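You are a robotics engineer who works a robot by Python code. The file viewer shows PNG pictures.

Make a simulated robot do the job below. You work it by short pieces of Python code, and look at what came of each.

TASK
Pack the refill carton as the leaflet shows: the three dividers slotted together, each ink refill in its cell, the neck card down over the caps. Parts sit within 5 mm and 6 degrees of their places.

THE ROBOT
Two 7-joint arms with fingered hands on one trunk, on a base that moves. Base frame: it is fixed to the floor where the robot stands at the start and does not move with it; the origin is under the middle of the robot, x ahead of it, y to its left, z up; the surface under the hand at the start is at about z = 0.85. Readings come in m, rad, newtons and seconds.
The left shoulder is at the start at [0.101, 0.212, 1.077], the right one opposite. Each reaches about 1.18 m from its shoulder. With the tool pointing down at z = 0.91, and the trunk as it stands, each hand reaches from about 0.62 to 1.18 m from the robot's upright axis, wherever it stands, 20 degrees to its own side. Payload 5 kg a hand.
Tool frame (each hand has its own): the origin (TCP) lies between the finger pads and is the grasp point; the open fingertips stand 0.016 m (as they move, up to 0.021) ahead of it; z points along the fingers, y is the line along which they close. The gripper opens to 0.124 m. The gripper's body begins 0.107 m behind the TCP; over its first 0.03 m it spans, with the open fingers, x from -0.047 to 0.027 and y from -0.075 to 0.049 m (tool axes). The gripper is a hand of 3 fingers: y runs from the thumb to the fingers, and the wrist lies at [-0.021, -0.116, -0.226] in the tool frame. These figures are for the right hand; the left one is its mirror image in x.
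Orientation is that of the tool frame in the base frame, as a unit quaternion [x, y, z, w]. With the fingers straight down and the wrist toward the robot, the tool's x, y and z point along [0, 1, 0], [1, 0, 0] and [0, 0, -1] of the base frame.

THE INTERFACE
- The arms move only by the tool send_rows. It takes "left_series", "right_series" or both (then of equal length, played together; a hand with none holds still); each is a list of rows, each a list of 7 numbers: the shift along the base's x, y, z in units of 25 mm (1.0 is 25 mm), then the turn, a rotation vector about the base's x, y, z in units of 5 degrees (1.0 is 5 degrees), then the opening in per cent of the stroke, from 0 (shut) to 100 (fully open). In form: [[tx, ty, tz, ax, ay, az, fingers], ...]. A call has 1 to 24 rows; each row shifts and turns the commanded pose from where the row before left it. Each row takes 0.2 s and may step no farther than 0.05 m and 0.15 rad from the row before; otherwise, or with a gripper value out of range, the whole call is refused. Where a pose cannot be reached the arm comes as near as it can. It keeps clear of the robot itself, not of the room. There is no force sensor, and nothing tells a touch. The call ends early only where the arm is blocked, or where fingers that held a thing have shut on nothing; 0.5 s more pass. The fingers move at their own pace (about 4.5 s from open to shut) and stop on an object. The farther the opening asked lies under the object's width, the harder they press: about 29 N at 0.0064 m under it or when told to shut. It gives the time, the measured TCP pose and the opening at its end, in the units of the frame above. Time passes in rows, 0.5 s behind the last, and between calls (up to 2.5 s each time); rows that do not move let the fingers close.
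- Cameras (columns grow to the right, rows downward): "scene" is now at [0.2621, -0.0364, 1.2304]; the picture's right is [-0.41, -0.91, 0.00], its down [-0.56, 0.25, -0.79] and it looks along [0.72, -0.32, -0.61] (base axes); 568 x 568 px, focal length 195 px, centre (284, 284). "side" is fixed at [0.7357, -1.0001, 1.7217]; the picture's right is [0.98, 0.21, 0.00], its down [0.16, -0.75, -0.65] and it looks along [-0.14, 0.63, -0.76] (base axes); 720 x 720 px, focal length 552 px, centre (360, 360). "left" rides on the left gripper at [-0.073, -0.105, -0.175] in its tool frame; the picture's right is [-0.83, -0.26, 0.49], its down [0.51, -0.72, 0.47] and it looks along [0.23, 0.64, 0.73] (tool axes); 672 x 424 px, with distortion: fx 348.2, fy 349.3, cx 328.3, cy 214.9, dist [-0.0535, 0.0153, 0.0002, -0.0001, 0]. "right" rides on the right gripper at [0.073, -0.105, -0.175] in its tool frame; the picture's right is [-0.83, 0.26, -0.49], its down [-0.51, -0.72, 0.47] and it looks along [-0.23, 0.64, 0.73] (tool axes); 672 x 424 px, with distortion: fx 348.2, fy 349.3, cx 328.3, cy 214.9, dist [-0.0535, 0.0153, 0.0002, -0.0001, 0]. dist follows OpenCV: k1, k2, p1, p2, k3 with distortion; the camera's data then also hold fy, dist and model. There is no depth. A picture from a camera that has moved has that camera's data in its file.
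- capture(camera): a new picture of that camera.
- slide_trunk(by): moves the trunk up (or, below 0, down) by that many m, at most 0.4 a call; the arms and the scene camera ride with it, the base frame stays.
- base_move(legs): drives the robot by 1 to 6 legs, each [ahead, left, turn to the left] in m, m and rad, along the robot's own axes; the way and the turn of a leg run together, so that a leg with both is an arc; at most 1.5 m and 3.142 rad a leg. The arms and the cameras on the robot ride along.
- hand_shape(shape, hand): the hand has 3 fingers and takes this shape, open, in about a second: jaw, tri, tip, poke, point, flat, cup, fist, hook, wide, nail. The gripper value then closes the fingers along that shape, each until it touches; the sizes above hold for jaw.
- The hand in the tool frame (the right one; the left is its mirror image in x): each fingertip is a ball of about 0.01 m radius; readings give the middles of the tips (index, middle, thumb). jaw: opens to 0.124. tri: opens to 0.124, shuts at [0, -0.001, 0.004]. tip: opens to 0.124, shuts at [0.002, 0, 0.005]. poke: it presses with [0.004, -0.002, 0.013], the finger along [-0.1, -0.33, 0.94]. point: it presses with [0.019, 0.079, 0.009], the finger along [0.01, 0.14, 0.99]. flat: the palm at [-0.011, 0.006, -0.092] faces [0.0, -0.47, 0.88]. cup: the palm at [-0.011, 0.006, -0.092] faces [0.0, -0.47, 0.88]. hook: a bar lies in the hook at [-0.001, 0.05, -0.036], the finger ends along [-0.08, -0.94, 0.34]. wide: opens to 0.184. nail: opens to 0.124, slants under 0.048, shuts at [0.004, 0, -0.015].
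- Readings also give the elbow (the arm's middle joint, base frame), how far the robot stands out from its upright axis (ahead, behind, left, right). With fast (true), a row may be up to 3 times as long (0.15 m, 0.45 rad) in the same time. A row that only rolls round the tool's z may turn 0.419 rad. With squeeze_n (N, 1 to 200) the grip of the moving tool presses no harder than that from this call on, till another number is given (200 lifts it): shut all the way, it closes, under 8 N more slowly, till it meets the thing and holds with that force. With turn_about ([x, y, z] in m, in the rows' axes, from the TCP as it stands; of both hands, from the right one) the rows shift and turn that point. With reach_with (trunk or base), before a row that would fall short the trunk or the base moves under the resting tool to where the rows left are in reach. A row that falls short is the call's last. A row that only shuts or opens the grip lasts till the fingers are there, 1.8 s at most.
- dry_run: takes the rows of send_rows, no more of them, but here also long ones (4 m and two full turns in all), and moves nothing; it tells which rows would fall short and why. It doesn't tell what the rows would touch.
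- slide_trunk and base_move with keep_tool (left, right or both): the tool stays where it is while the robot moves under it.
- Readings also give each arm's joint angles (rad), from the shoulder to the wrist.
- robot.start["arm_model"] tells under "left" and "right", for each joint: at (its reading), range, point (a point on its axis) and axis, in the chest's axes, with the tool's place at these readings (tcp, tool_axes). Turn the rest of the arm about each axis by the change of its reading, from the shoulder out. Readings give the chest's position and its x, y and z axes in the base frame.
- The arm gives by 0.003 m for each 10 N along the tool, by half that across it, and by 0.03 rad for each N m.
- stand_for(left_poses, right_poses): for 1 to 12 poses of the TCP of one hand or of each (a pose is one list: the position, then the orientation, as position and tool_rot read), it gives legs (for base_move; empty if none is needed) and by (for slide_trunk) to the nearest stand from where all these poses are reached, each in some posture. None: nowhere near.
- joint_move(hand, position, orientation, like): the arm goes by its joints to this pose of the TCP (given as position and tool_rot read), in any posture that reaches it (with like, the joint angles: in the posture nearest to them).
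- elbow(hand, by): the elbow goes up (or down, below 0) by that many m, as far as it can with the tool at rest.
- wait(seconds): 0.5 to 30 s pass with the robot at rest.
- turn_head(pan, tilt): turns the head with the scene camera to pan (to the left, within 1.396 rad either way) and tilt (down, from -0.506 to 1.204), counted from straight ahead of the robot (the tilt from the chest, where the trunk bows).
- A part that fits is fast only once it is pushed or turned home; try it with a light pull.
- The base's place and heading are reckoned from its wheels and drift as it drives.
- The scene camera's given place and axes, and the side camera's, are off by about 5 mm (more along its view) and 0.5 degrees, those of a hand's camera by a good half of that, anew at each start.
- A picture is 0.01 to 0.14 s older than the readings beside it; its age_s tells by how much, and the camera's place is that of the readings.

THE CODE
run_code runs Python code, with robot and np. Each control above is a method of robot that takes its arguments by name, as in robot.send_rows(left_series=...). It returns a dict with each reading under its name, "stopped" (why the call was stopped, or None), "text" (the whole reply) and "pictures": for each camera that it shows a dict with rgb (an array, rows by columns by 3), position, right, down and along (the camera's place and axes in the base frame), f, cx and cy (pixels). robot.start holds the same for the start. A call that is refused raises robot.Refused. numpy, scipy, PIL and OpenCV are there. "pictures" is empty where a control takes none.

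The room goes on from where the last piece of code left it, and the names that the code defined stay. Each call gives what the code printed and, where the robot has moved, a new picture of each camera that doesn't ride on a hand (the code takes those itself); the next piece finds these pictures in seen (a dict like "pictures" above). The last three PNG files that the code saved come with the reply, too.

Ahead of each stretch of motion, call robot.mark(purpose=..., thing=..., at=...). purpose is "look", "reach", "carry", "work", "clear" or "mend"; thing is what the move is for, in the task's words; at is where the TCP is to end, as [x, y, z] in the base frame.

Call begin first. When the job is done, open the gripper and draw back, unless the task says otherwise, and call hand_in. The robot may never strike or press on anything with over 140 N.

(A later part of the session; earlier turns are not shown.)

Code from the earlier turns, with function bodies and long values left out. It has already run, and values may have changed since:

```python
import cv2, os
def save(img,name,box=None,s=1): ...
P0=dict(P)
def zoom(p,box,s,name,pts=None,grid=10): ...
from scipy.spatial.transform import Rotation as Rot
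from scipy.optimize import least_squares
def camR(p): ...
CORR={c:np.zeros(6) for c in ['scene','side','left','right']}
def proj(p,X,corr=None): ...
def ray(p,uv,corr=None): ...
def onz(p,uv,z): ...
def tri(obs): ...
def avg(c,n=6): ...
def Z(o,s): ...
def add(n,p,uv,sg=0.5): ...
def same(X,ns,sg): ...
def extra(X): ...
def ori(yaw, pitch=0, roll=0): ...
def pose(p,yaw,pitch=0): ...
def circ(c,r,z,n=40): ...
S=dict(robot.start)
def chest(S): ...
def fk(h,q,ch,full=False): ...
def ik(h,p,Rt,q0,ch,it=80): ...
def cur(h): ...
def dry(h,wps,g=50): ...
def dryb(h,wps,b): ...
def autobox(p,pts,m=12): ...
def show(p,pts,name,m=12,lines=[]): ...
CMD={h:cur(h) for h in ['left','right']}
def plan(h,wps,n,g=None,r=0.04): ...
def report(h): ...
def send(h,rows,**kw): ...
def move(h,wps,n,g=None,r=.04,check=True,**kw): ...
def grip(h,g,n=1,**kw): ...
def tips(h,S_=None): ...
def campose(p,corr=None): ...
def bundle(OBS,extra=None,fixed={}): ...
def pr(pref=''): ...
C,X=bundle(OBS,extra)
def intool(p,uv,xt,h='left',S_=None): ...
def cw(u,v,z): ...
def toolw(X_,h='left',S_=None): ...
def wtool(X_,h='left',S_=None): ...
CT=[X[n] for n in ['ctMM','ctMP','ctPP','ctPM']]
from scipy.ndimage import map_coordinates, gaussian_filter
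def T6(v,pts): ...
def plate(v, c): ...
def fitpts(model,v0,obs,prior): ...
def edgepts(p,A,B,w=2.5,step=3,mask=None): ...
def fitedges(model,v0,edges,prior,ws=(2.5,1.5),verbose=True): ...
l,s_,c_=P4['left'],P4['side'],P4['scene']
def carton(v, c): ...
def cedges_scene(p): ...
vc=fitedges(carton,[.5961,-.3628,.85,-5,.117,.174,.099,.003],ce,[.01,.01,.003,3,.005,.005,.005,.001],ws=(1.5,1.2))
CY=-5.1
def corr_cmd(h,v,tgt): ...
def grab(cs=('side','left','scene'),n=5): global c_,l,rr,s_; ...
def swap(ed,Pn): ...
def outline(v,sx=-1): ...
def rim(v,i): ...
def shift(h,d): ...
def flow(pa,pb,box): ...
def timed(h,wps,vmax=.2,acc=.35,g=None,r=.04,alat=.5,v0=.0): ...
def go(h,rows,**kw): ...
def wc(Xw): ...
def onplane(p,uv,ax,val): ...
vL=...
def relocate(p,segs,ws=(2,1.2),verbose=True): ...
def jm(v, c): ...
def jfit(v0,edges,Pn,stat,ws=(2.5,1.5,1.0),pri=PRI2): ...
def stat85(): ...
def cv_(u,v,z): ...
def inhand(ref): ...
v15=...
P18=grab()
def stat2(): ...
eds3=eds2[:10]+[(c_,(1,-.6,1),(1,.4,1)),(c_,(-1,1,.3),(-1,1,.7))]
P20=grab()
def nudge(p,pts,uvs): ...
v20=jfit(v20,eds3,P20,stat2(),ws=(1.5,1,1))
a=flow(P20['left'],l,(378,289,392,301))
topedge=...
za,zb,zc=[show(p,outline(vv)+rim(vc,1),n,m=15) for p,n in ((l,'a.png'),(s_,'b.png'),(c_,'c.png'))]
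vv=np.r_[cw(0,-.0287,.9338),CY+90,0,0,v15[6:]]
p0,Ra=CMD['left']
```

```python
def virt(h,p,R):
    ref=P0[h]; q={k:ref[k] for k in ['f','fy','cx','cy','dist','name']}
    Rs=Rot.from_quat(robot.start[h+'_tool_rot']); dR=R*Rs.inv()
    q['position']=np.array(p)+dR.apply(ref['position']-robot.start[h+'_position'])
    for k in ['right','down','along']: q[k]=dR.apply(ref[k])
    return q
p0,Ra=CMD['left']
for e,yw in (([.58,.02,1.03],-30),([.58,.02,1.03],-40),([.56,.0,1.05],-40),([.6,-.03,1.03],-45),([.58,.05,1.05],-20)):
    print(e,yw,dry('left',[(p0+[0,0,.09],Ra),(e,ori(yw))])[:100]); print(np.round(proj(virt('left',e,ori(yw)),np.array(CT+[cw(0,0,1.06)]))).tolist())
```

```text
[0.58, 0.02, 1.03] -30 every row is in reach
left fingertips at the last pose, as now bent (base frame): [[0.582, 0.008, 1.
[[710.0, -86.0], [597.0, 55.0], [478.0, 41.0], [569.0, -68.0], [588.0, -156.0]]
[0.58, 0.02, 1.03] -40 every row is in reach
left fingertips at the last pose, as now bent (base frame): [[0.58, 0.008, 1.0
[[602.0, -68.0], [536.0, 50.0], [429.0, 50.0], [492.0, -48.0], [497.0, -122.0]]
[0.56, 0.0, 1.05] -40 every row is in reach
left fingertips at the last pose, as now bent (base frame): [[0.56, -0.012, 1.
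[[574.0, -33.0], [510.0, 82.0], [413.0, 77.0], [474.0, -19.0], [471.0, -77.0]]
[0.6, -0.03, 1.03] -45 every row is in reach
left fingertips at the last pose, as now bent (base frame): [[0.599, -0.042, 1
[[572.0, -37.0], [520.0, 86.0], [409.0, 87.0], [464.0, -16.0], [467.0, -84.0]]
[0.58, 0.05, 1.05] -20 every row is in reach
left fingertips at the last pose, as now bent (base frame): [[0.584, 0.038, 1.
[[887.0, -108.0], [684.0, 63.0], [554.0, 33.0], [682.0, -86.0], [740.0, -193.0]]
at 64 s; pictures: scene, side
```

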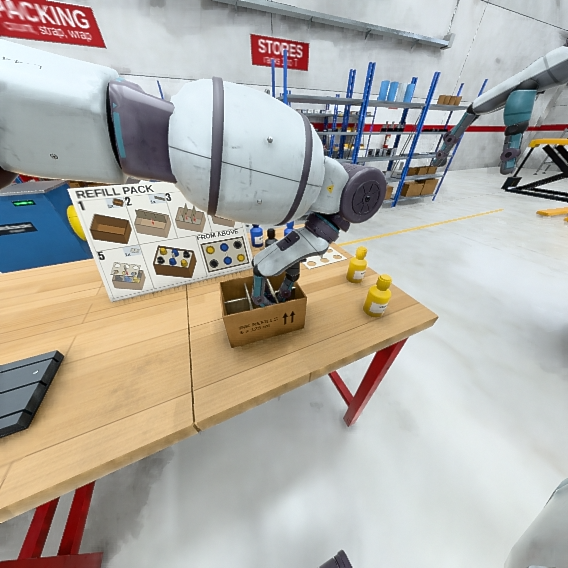

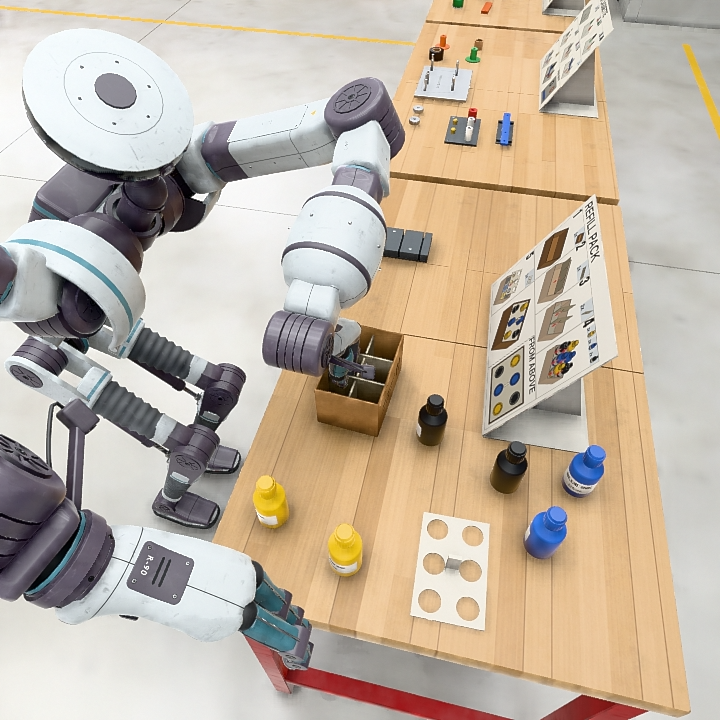

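```python
p0,Ra=CMD['left']; best=None
for e,R in (([.62,.0,1.07],ori(-35,22)),([.62,.02,1.07],ori(-28,22)),([.62,.04,1.07],ori(-20,22)),([.6,.1,1.05],ori(0))):
    t=dry('left',[(p0+[0,0,.09],Ra),(e,R)]); print(e,t[:90],np.round(proj(virt('left',e,R),np.array(CT+[cw(0,0,1.06)]))).tolist())
    if t.startswith('every') and best is None: best=(e,R)
robot.mark(purpose='clear',thing='second short divider',at=best[0])
grip('left',10.5)
rows=timed('left',[(p0+[0,0,.09],Ra),best],r=[(.05,.1)],vmax=.24,acc=.45); print(len(rows),np.abs(np.array(rows)).max(0))
if max(np.linalg.norm(np.array(rows)[:,3:6],axis=1))>1.7: rows=timed('left',[(p0+[0,0,.09],Ra),best],r=[(.05,.1)],vmax=.21,acc=.45)
go('left',rows)
P23=grab(('side','scene','left','right'),8)
za,zb,zc=[show(p,rim(vc,1)+[carton(vc,(-1,1,0,0)),carton(vc,(1,-1,0,0))],n,m=12) for p,n in ((l,'a.png'),(s_,'b.png'),(c_,'c.png'))]
CMD['right']=cur('right'); print(CMD['right'][0])
OFF=np.array([-.003,.0005,0])
def at(xy,z,R): return (np.r_[xy[:2],z]-R.apply(OFF),R)
for n,yw in (('B1',45),('B1',60),('B2',35),('B2',40)):
    print(n,yw,dry('right',[at(X[n],1.0,ori(yw)),at(X[n],.955,ori(yw)),at(X[n],1.0,ori(yw)),at([.8,-.58],1.08,ori(65)),at(cw(.029,0,0),1.08,ori(85)),at(cw(.029,0,0),.958,ori(85))])[:150])
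```

```text
[0.62, 0.0, 1.07] every row is in reach
left fingertips at the last pose, as now bent (base frame): [[0.622, [[728.0, 45.0], [649.0, 158.0], [524.0, 154.0], [595.0, 68.0], [595.0, 3.0]]
[0.62, 0.02, 1.07] every row is in reach
left fingertips at the last pose, as now bent (base frame): [[0.624, [[836.0, 19.0], [709.0, 149.0], [567.0, 140.0], [659.0, 47.0], [667.0, -27.0]]
[0.62, 0.04, 1.07] every row is in reach
left fingertips at the last pose, as now bent (base frame): [[0.625, [[1091.0, -41.0], [803.0, 145.0], [625.0, 126.0], [757.0, 20.0], [787.0, -76.0]]
[0.6, 0.1, 1.05] every row is in reach
left fingertips at the last pose, as now bent (base frame): [[0.607, [[9344.0, -2102.0], [1159.0, 88.0], [807.0, 15.0], [1702.0, -403.0], [6844.0, -3095.0]]
t 65.3 pos [ 0.5688 -0.3879  0.9266] err [ 0.0003 -0.0015  0.0006] rot err deg [ 0.08 -0.22 -0.38] open 0.0125 
 tips [[-0.0089, 0.0159, 0.0054], [0.0159, 0.0163, 0.0057], [0.0001, -0.0174, 0.0033]] q [2.599, -0.051, -1.787, 1.7, -1.178, 2.002, 0.058] elbow [0.5442, -0.0833, 1.2507]
23 [ 0.128   0.9597  1.107   0.1387  0.2542  1.5143 10.5   ]
23 rows
t 70.3 pos [0.6203 0.0002 1.0718] err [0.0003 0.0002 0.0018] rot err deg [-0.27 -0.08 -0.44] open 0.0133 
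 tips [[-0.0089, 0.0159, 0.0054], [0.0159, 0.0163, 0.0057], [0.0001, -0.0174, 0.0033]] q [2.501, 1.44, -1.459, 2.314, -1.604, 0.852, -2.752] elbow [0.1939, 0.4458, 1.111]
a.png box (513, 38, 672, 250) scale 4
b.png box (304, 310, 414, 449) scale 7
c.png box (207, 257, 317, 360) scale 9
[ 0.5761 -0.8819  1.1696]
B1 45 every row is in reach
right fingertips at the last pose, as now bent (base frame): [[0.619, -0.293, 0.954], [0.644, -0.294, 0.953], [0.615, -0.436, 0.
B1 60 every row is in reach
right fingertips at the last pose, as now bent (base frame): [[0.619, -0.293, 0.954], [0.644, -0.294, 0.953], [0.615, -0.436, 0.
B2 35 every row is in reach
right fingertips at the last pose, as now bent (base frame): [[0.619, -0.293, 0.954], [0.644, -0.294, 0.953], [0.615, -0.436, 0.
B2 40 every row is in reach
right fingertips at the last pose, as now bent (base frame): [[0.619, -0.293, 0.954], [0.644, -0.294, 0.953], [0.615, -0.436, 0.
at 70 s; pictures: scene, side, a.png, b.png, c.png
```

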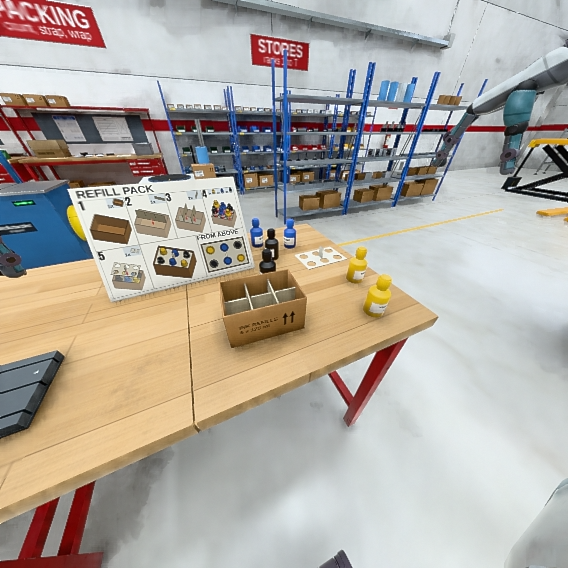

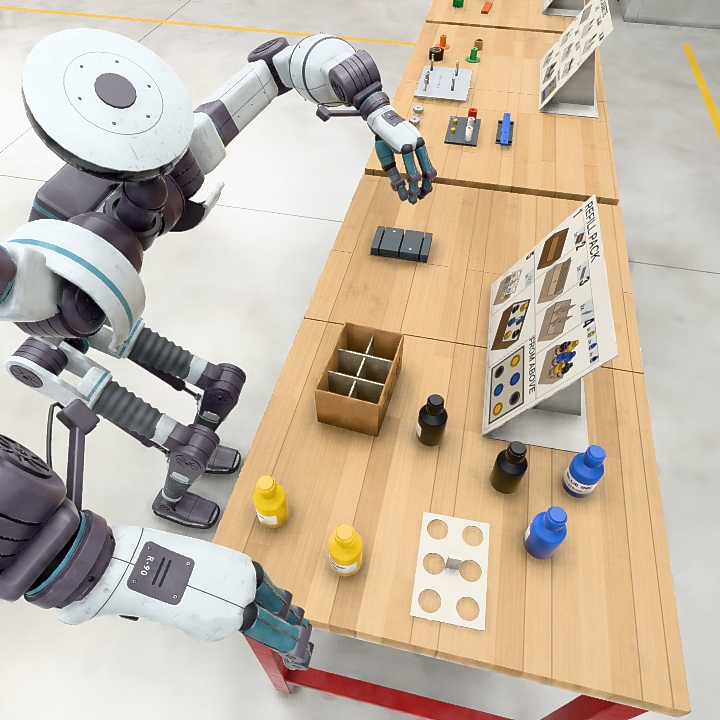

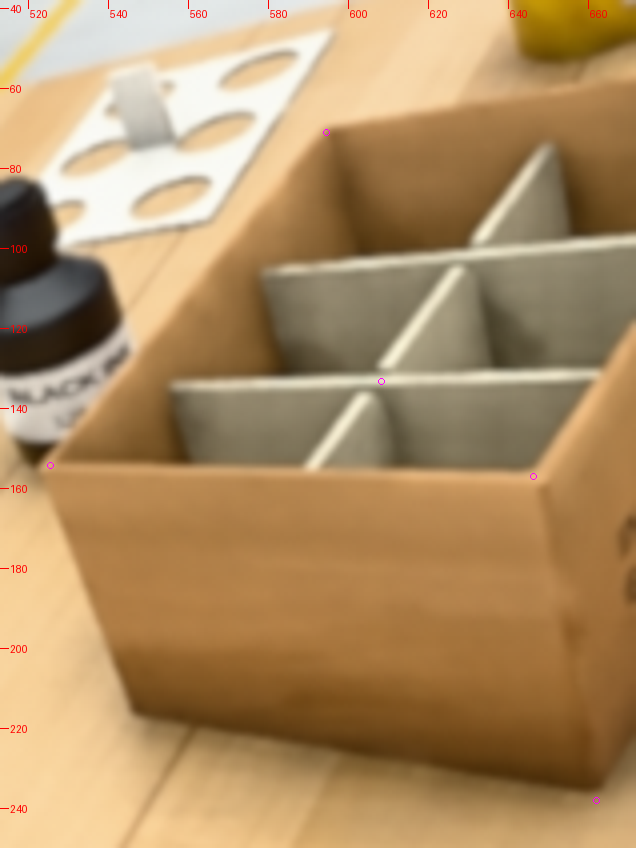

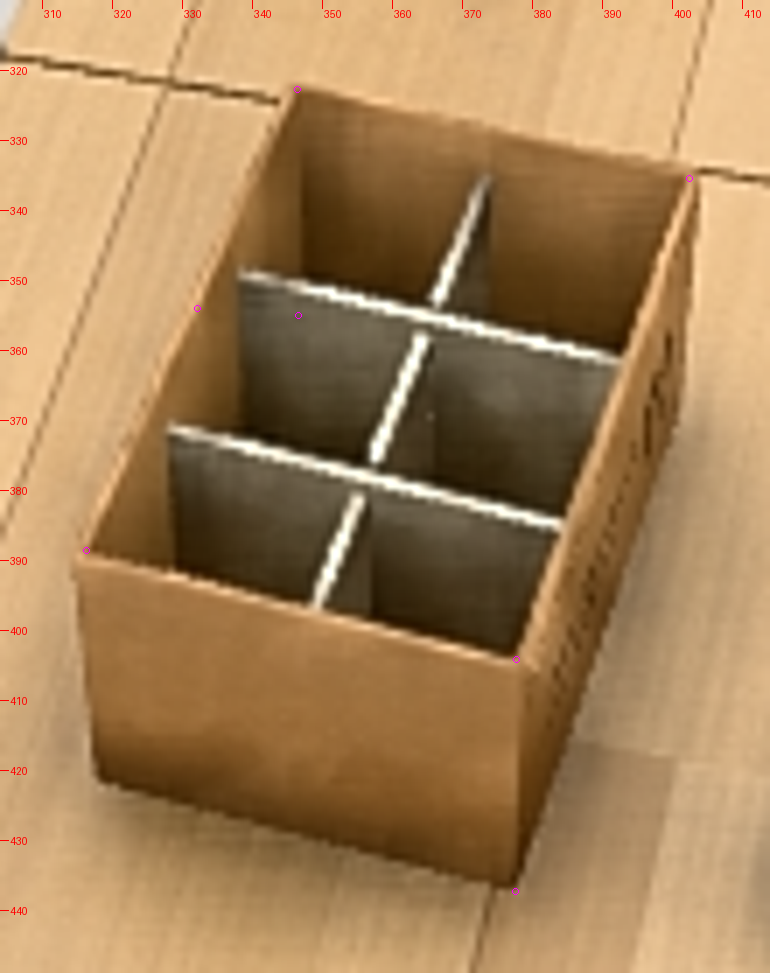

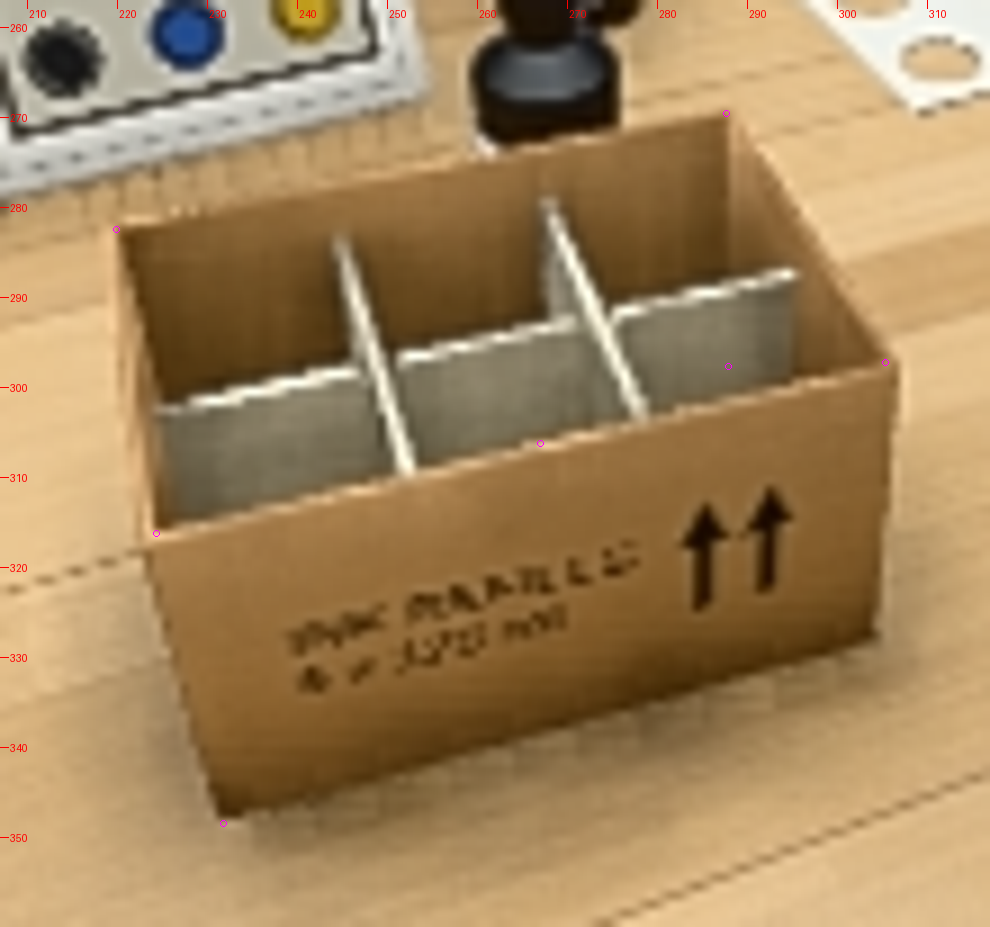

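```python
robot.mark(purpose='reach',thing='blue ink refill',at=[float(a) for a in at(X['B1'],.954,ori(55))[0]])
rows=timed('right',[at(X['B1'],1.04,ori(55)),at(X['B1'],.988,ori(55))],r=[(.12,.045)],vmax=.22,g=40); go('right',rows)
P24=grab(('side','scene','right'),6); S24=dict(S)
PROF=[(.025,.1106),(.025,.043),(.0145,.028),(.0145,.003),(.012,0)]
def bpts(v,r,d,n=36):
    a=np.linspace(0,2*np.pi,n+1); return Rot.from_rotvec(np.radians([v[3],v[4],0])).apply(np.c_[r*np.cos(a),r*np.sin(a),np.full(n+1,-d)])+v[:3]
def showb(p,v,name,extra=[],m=20,lines=[]):
    L=[bpts(v,r,d) for r,d in PROF]; b,s=autobox(p,np.r_[np.concatenate(L),np.reshape(extra,(-1,3))],m); print(name,b,s)
    zoom(p,b,s,name,[proj(p,np.array(x)) for x in L+lines]+(list(proj(p,np.array(extra))) if len(extra) else []),grid=10 if s>4 else 20); return Z(b[:2],s)
vb=np.r_[X['B1'],0,0]
za=showb(rr,vb,'a.png',np.r_[tips('right'),[X['B2'],X['K2']]]); zb=showb(s_,vb,'b.png',tips('right'))
zoom(rr,(0,0,672,424),2,'c.png',list(proj(rr,np.array([X[n] for n in X if n[0] in 'LKB']))),grid=50)
```

```text
20 rows
t 74.6 pos [ 0.9369 -0.5937  0.9875] err [-0.0003  0.0025 -0.0005] rot err deg [-0.03 -0.11 -0.02] open 0.0486 
 tips [[0.0072, 0.0345, 0.0045], [-0.0143, 0.0331, 0.0043], [0.0005, -0.036, 0.0029]] q [-0.375, 2.48, 0.698, 1.021, -0.38, 1.021, 2.096] elbow [0.4479, -0.7202, 1.2622]
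a.png (189, 143, 380, 388) 4
b.png (502, 465, 600, 578) 8
at 75 s; pictures: scene, side, a.png, b.png, c.png
```

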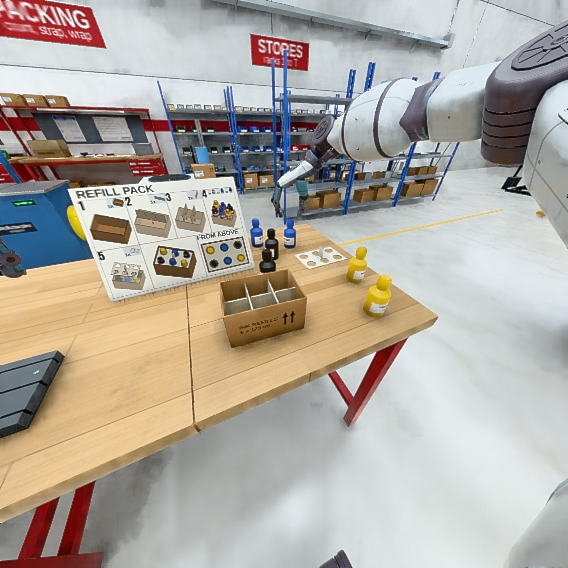

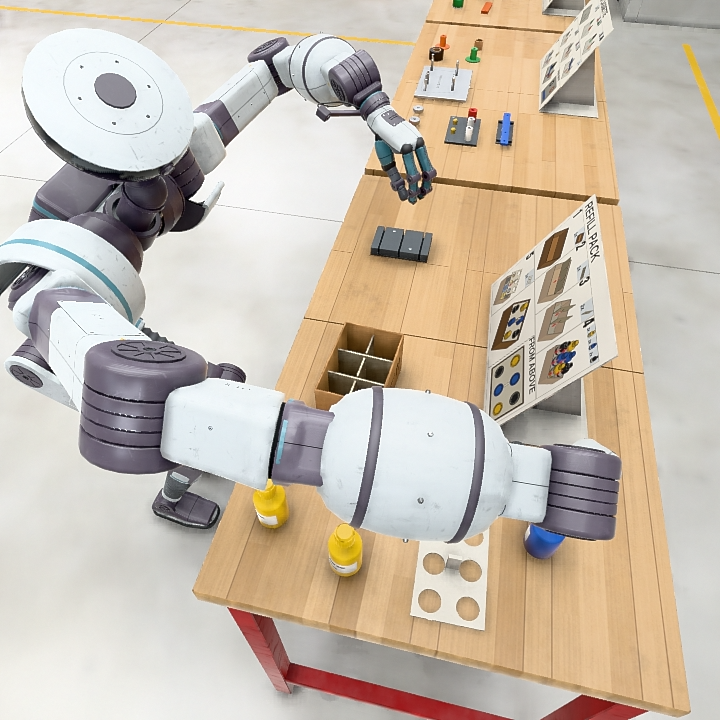

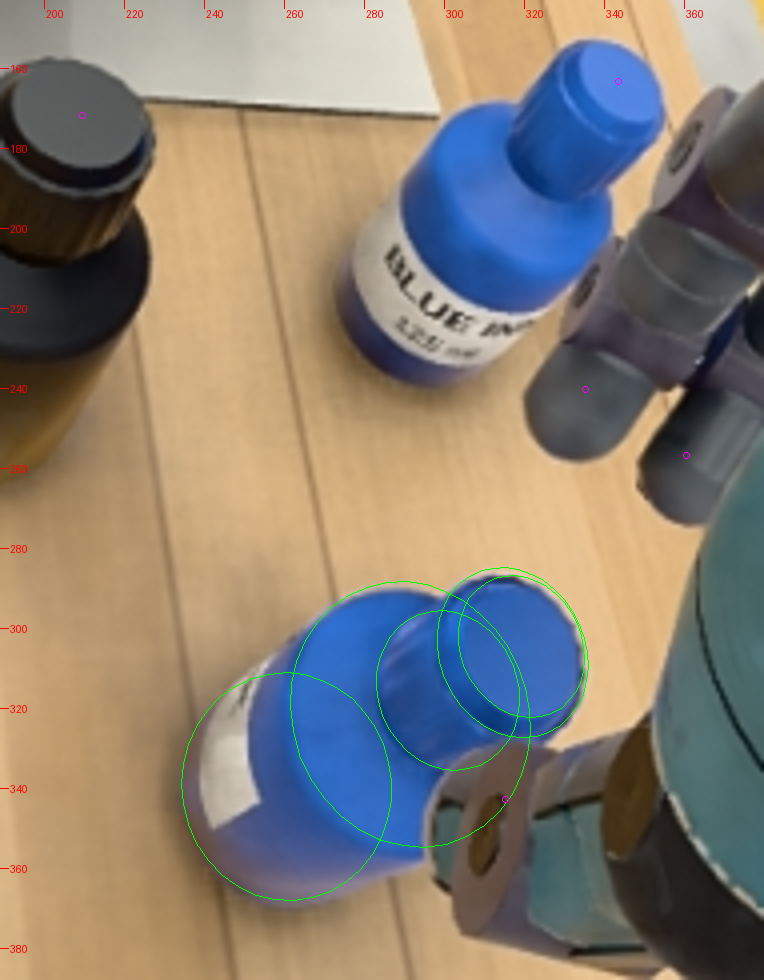

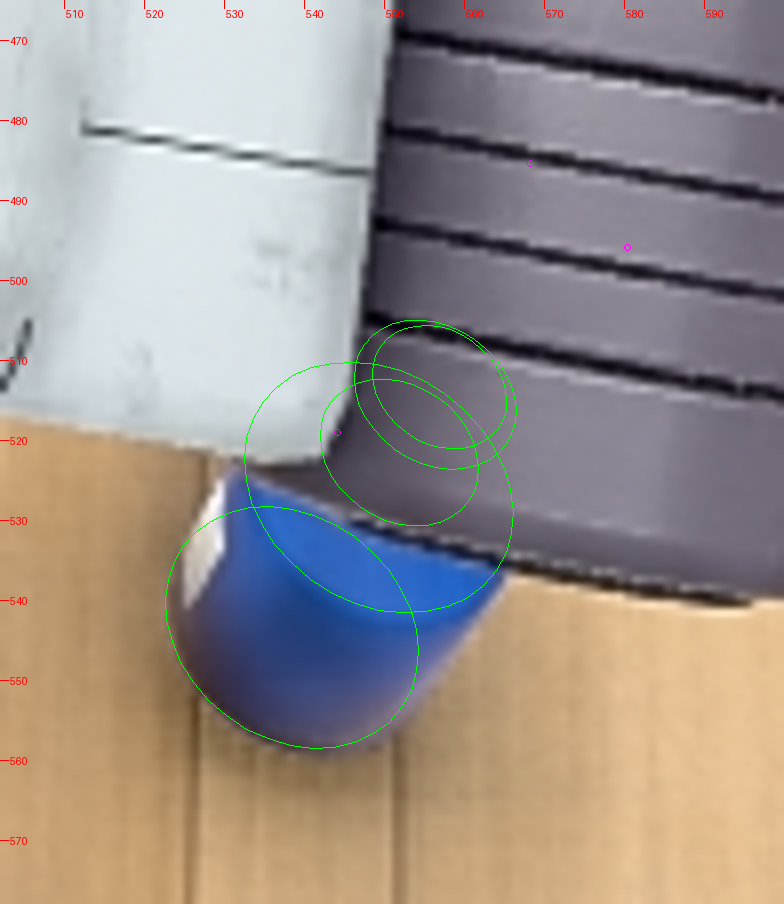

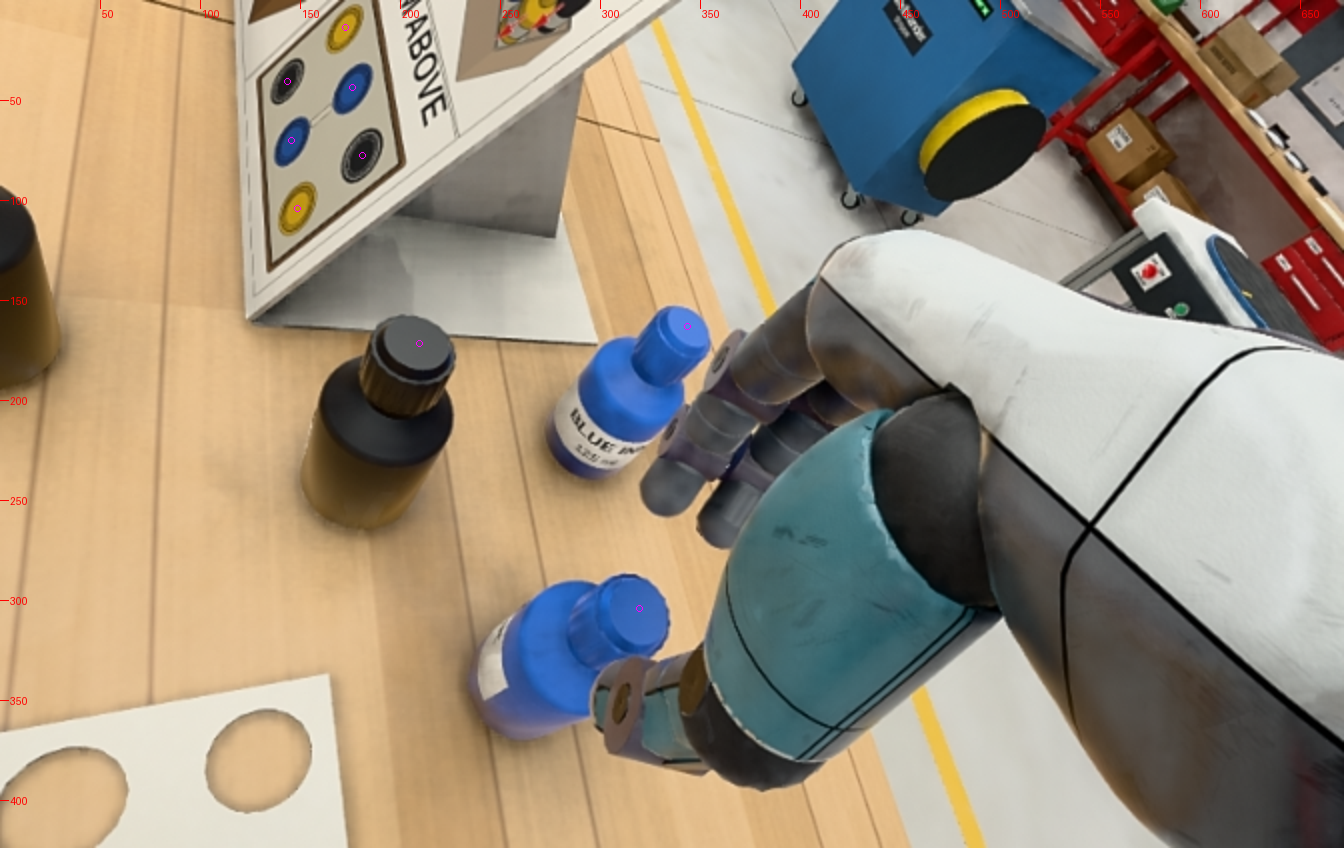

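```python
B={n:X[n].copy() for n in ['B1','B2','K1','K2','Y1','Y2']}
for n,q in dict(B1=(519,650),B2=(617,82),K2=(77,116)).items(): B[n]=onz(rr,za(*q),.9606); print(n,B[n]-X[n])
ERR=np.array([-.0003,.002,-.0003])
def cmd_at(xy,z,R): 
    p,R=at(xy,z,R); return (p-ERR,R)
move('right',[cmd_at(B['B1'],.9545,ori(55))],5,g=[40,40,34,30])
grip('right',0,squeeze_n=10)
P25=grab(('scene','right'),4); S25=dict(S)
za=showb(rr,np.r_[B['B1'],0,0],'a.png',tips('right'),m=35); zb=showb(c_,np.r_[B['B1'],0,0],'b.png',tips('right'))
```

```text
B1 [-0.001  -0.0007  0.0001]
B2 [-0.0005 -0.0003  0.    ]
K2 [-0.001  -0.0001  0.    ]
t 76.0 pos [ 0.9349 -0.5974  0.9554] err [-0.0016  0.0015  0.0006] rot err deg [ 0.07 -0.14 -0.02] open 0.0386 
 tips [[0.0077, 0.0255, 0.0041], [-0.0147, 0.029, 0.0044], [0.0008, -0.0267, 0.0029]] q [-0.401, 2.466, 0.689, 1.051, -0.377, 0.972, 2.073] elbow [0.451, -0.7309, 1.2505]
t 77.4 pos [ 0.9349 -0.5973  0.9553] err [-0.0016  0.0016  0.0005] rot err deg [ 0.07 -0.14 -0.02] open 0.0225 
 tips [[0.0098, 0.0191, 0.0047], [-0.016, 0.0217, 0.0048], [-0.0005, -0.0219, 0.0024]] q [-0.401, 2.466, 0.689, 1.051, -0.377, 0.972, 2.073] elbow [0.451, -0.7309, 1.2505]
a.png (212, 222, 398, 394) 5
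b.png (263, 198, 316, 268) 14
at 77 s; pictures: scene, side, a.png, b.png
```

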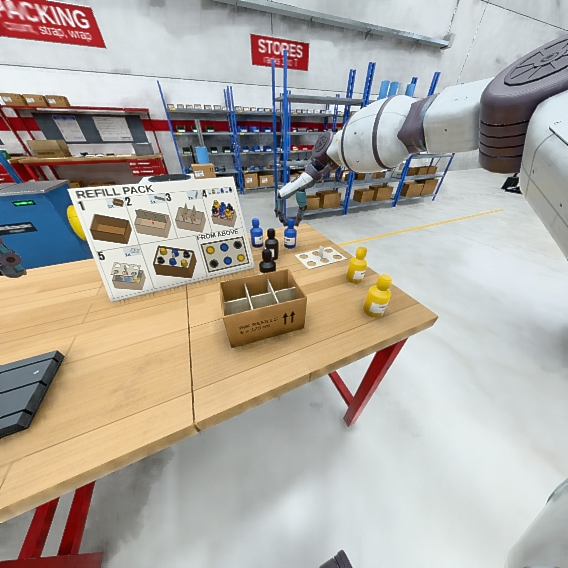

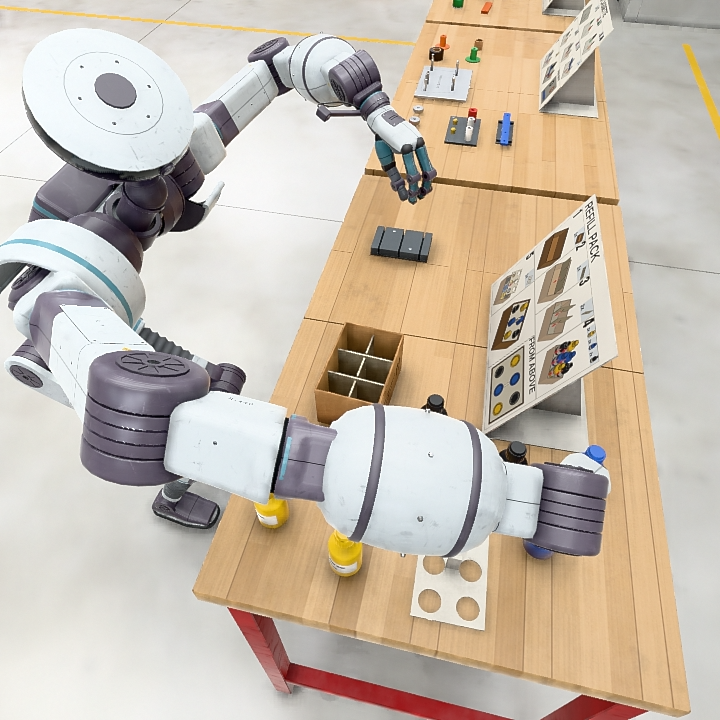

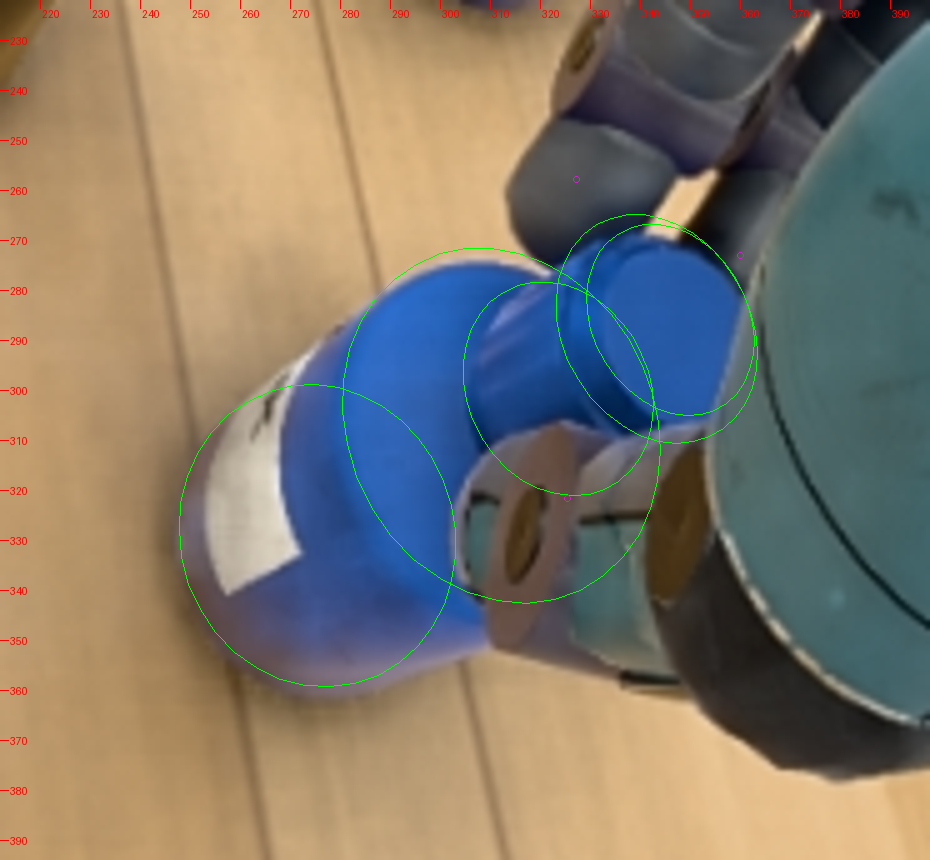

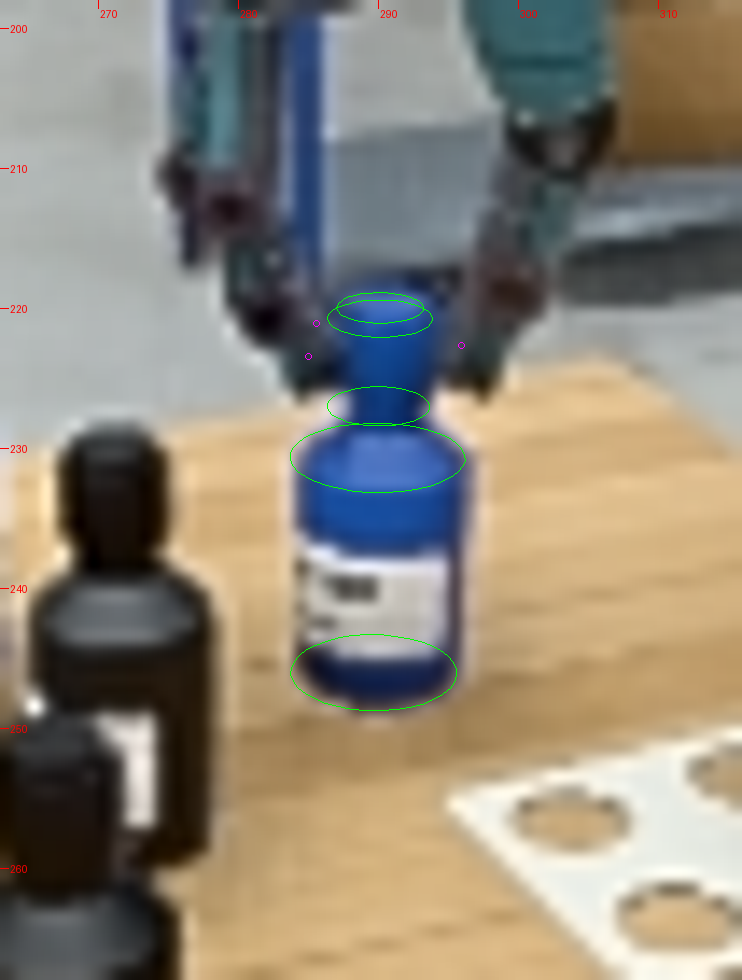

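```python
cell=cw(.0289,0,0); Rp=ori(CY+90)
robot.mark(purpose='carry',thing='blue ink refill',at=[float(a) for a in at(cell,.958,Rp)[0]])
p0,Ra=CMD['right']
wp=[(np.r_[p0[:2],1.088],Ra),cmd_at(cell,1.088,Rp),cmd_at(cell,1.063,Rp)]
rows=timed('right',wp,r=[(.06,.07),(.06,.023)],vmax=.2); print(dry('right',wp)[:100]); go('right',rows)
P26=grab(('side','scene','right','left'),5); S26=dict(S)
vb=np.r_[toolw(OFF+[0,0,-.0053],'right'),0,0]
def cellsq(u,v,z=.9338): 
    u0,u1=(.0015,.0563) if u>0 else (-.0563,-.0015)
    v0,v1={0:(-.0273,.0273),1:(.0303,.0845),-1:(-.0845,-.0303)}[int(np.sign(v))]
    return [cw(a,b,z) for a,b in [(u0,v0),(u0,v1),(u1,v1),(u1,v0),(u0,v0)]]
za=showb(rr,vb,'a.png',rim(vc,1)+cellsq(1,0)); zb=showb(c_,vb,'b.png',rim(vc,1)+cellsq(1,0),m=10); zc=showb(l,vb,'c.png',rim(vc,1)[2:5]+cellsq(1,0),m=10)
```

```text
every row is in reach
right fingertips at the last pose, as now bent (base frame): [[0.616, -0.348, 
20 rows
t 81.7 pos [ 0.6204 -0.3661  1.0635] err [-0.0017  0.0015  0.0002] rot err deg [ 0.01  0.11 -0.06] open 0.0217 
 tips [[0.0075, 0.0188, 0.005], [-0.0149, 0.02, 0.0052], [0.0007, -0.0223, 0.0028]] q [0.045, 2.314, 0.787, 1.958, -0.515, 0.918, 2.283] elbow [0.3132, -0.7816, 1.347]
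a.png (95, 191, 381, 424) 4
b.png (209, 221, 315, 326) 9
c.png (515, 0, 656, 167) 5
at 82 s; pictures: scene, side, a.png, b.png, c.png
```

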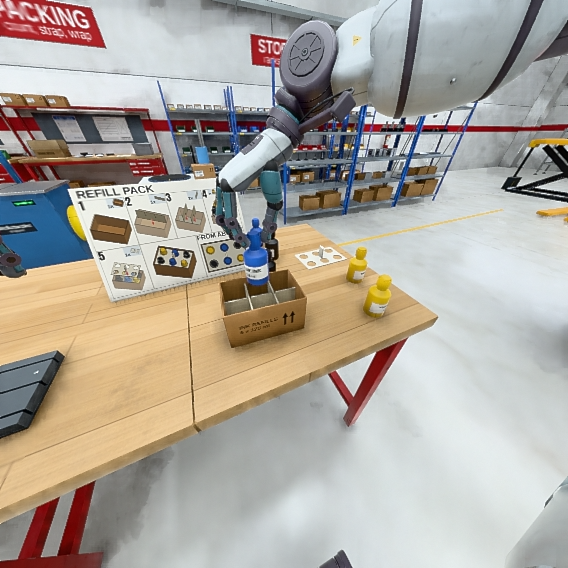

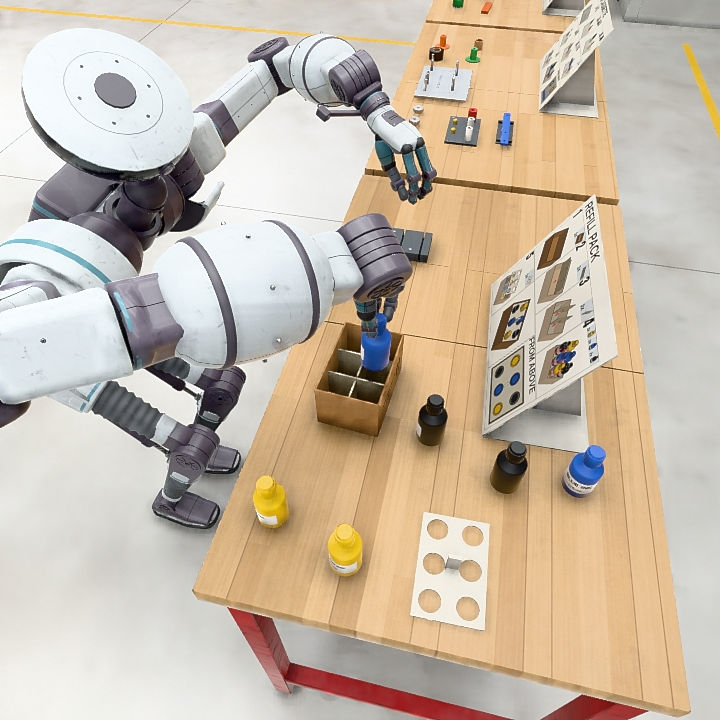

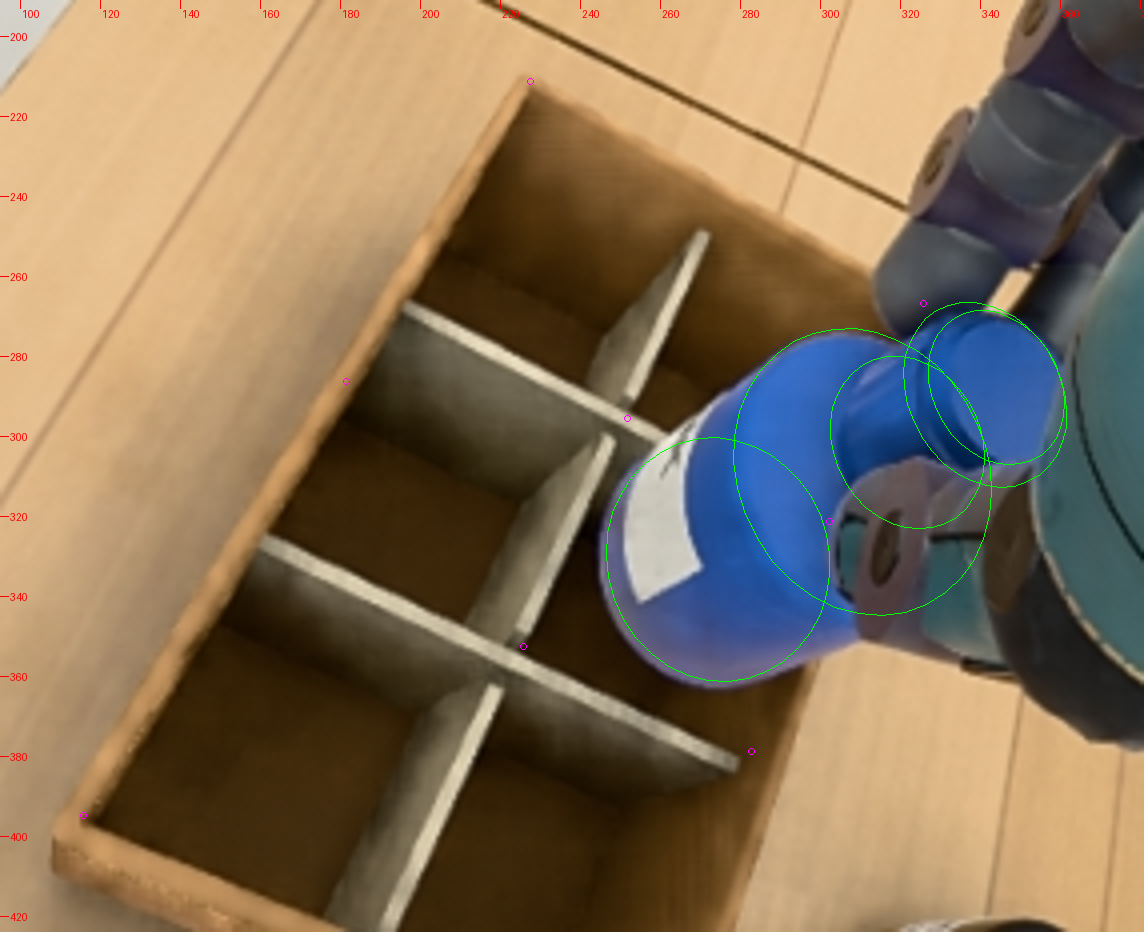

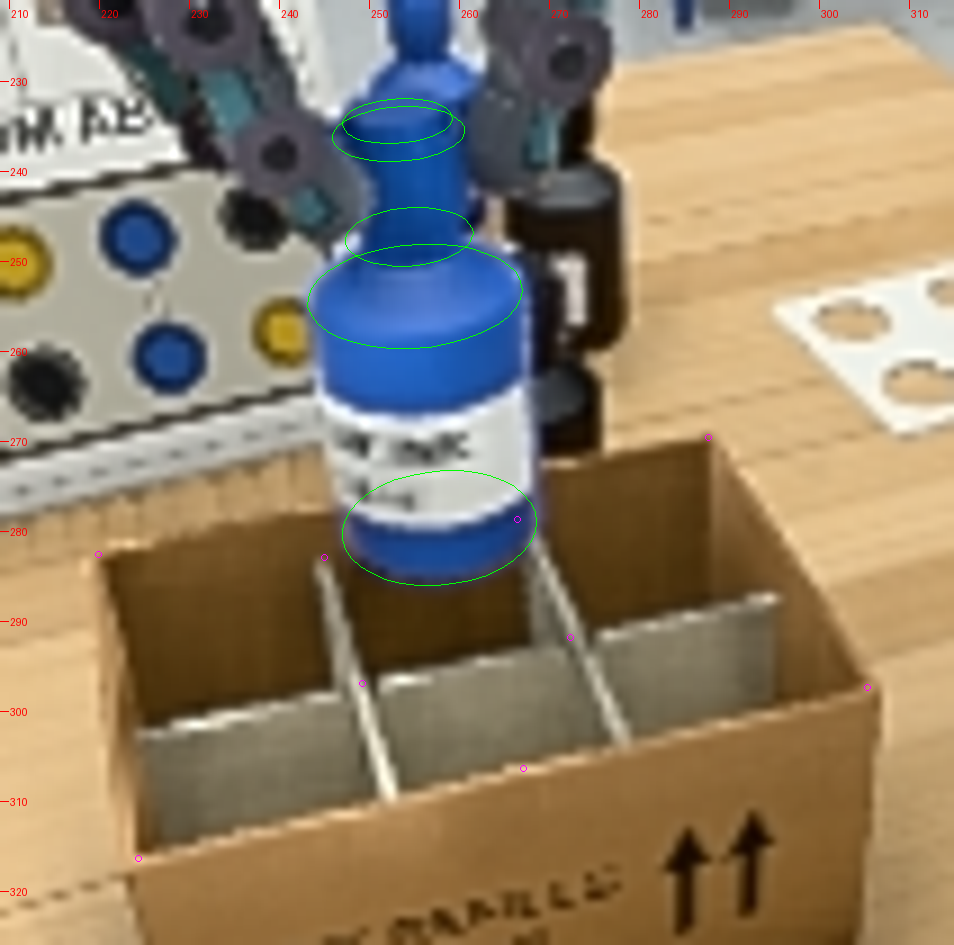

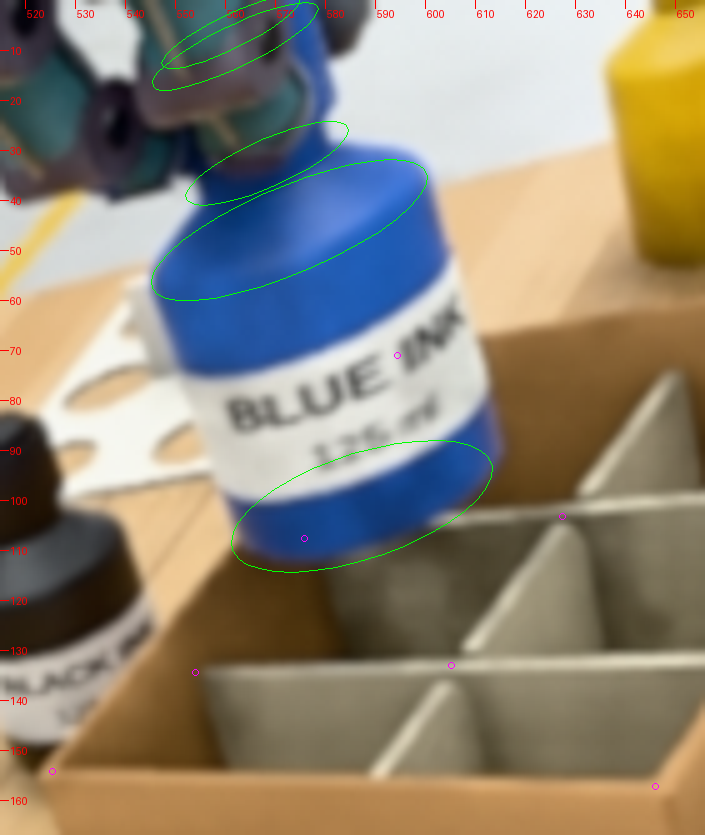

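```python
def bm(v,c):
    # v: top xyz, rx, ry, radius, height ; c=(ox,oy,oz,angle fraction (+-1 = silhouette),depth fraction)
    R=cv2.Rodrigues(np.radians([v[3],v[4],0.]))[0]; o=R.T@(np.array(c[:3])-v[:3]); az=np.arctan2(o[1],o[0]); h=np.arccos(min(1,v[5]/np.hypot(o[0],o[1])))
    a=az+c[3]*h; return v[:3]+R@np.array([v[5]*np.cos(a),v[5]*np.sin(a),-c[4]*v[6]])
def bedges(p,arc=True):
    o=tuple(campose(p)[0]); E=[(p,o+(s,.45 if not(p['name']=='right') else .6),o+(s,.95)) for s in (-1,1)]
    if arc:
        A=np.linspace(-.9,.9,9); E+=[(p,o+(a,1),o+(b,1)) for a,b in zip(A[:-1],A[1:])]
    return E
def bfit(v0,ps,pri=[.002,.002,.001,2,2,.001,.002],verbose=False):
    v=fitedges(bm,v0,sum([bedges(p) for p in ps],[]),pri,ws=(2.5,1.5,1.2),verbose=verbose)
    bot=v[:3]+cv2.Rodrigues(np.radians([v[3],v[4],0.]))[0]@[0,0,-v[6]]
    print('top',wc(v[:3]),'bottom',wc(bot),'tilt',v[3:5],'r,h',v[5:]); return v,bot
v0=np.r_[vb,.0253,.1095]
for ps in ([rr],[s_,c_],[l,c_],[rr,s_,c_,l]): vB,bot=bfit(v0,ps)
PROF=[(vB[5],vB[6]),(vB[5],.043),(.014,.028),(.014,.003),(.012,0)]
showb(s_,vB,'a.png',rim(vc,1),m=10)
```

```text
top [ 0.0276 -0.0013  1.0688] bottom [ 0.0268 -0.0017  0.9593] tilt [-0.1536  0.4318] r,h [0.0259 0.1095]
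top [ 0.0285 -0.0021  1.0691] bottom [ 0.026  -0.0003  0.9615] tilt [1.0872 1.2161] r,h [0.0256 0.1077]
top [ 0.0296 -0.0012  1.0691] bottom [ 0.0254 -0.0009  0.961 ] tilt [0.3395 2.1985] r,h [0.0252 0.1081]
top [0.0293 0.0005 1.0691] bottom [ 0.0261 -0.0024  0.9613] tilt [-1.3953  1.8353] r,h [0.0258 0.1079]
a.png (306, 303, 412, 414) 9
at 82 s; pictures: a.png
```

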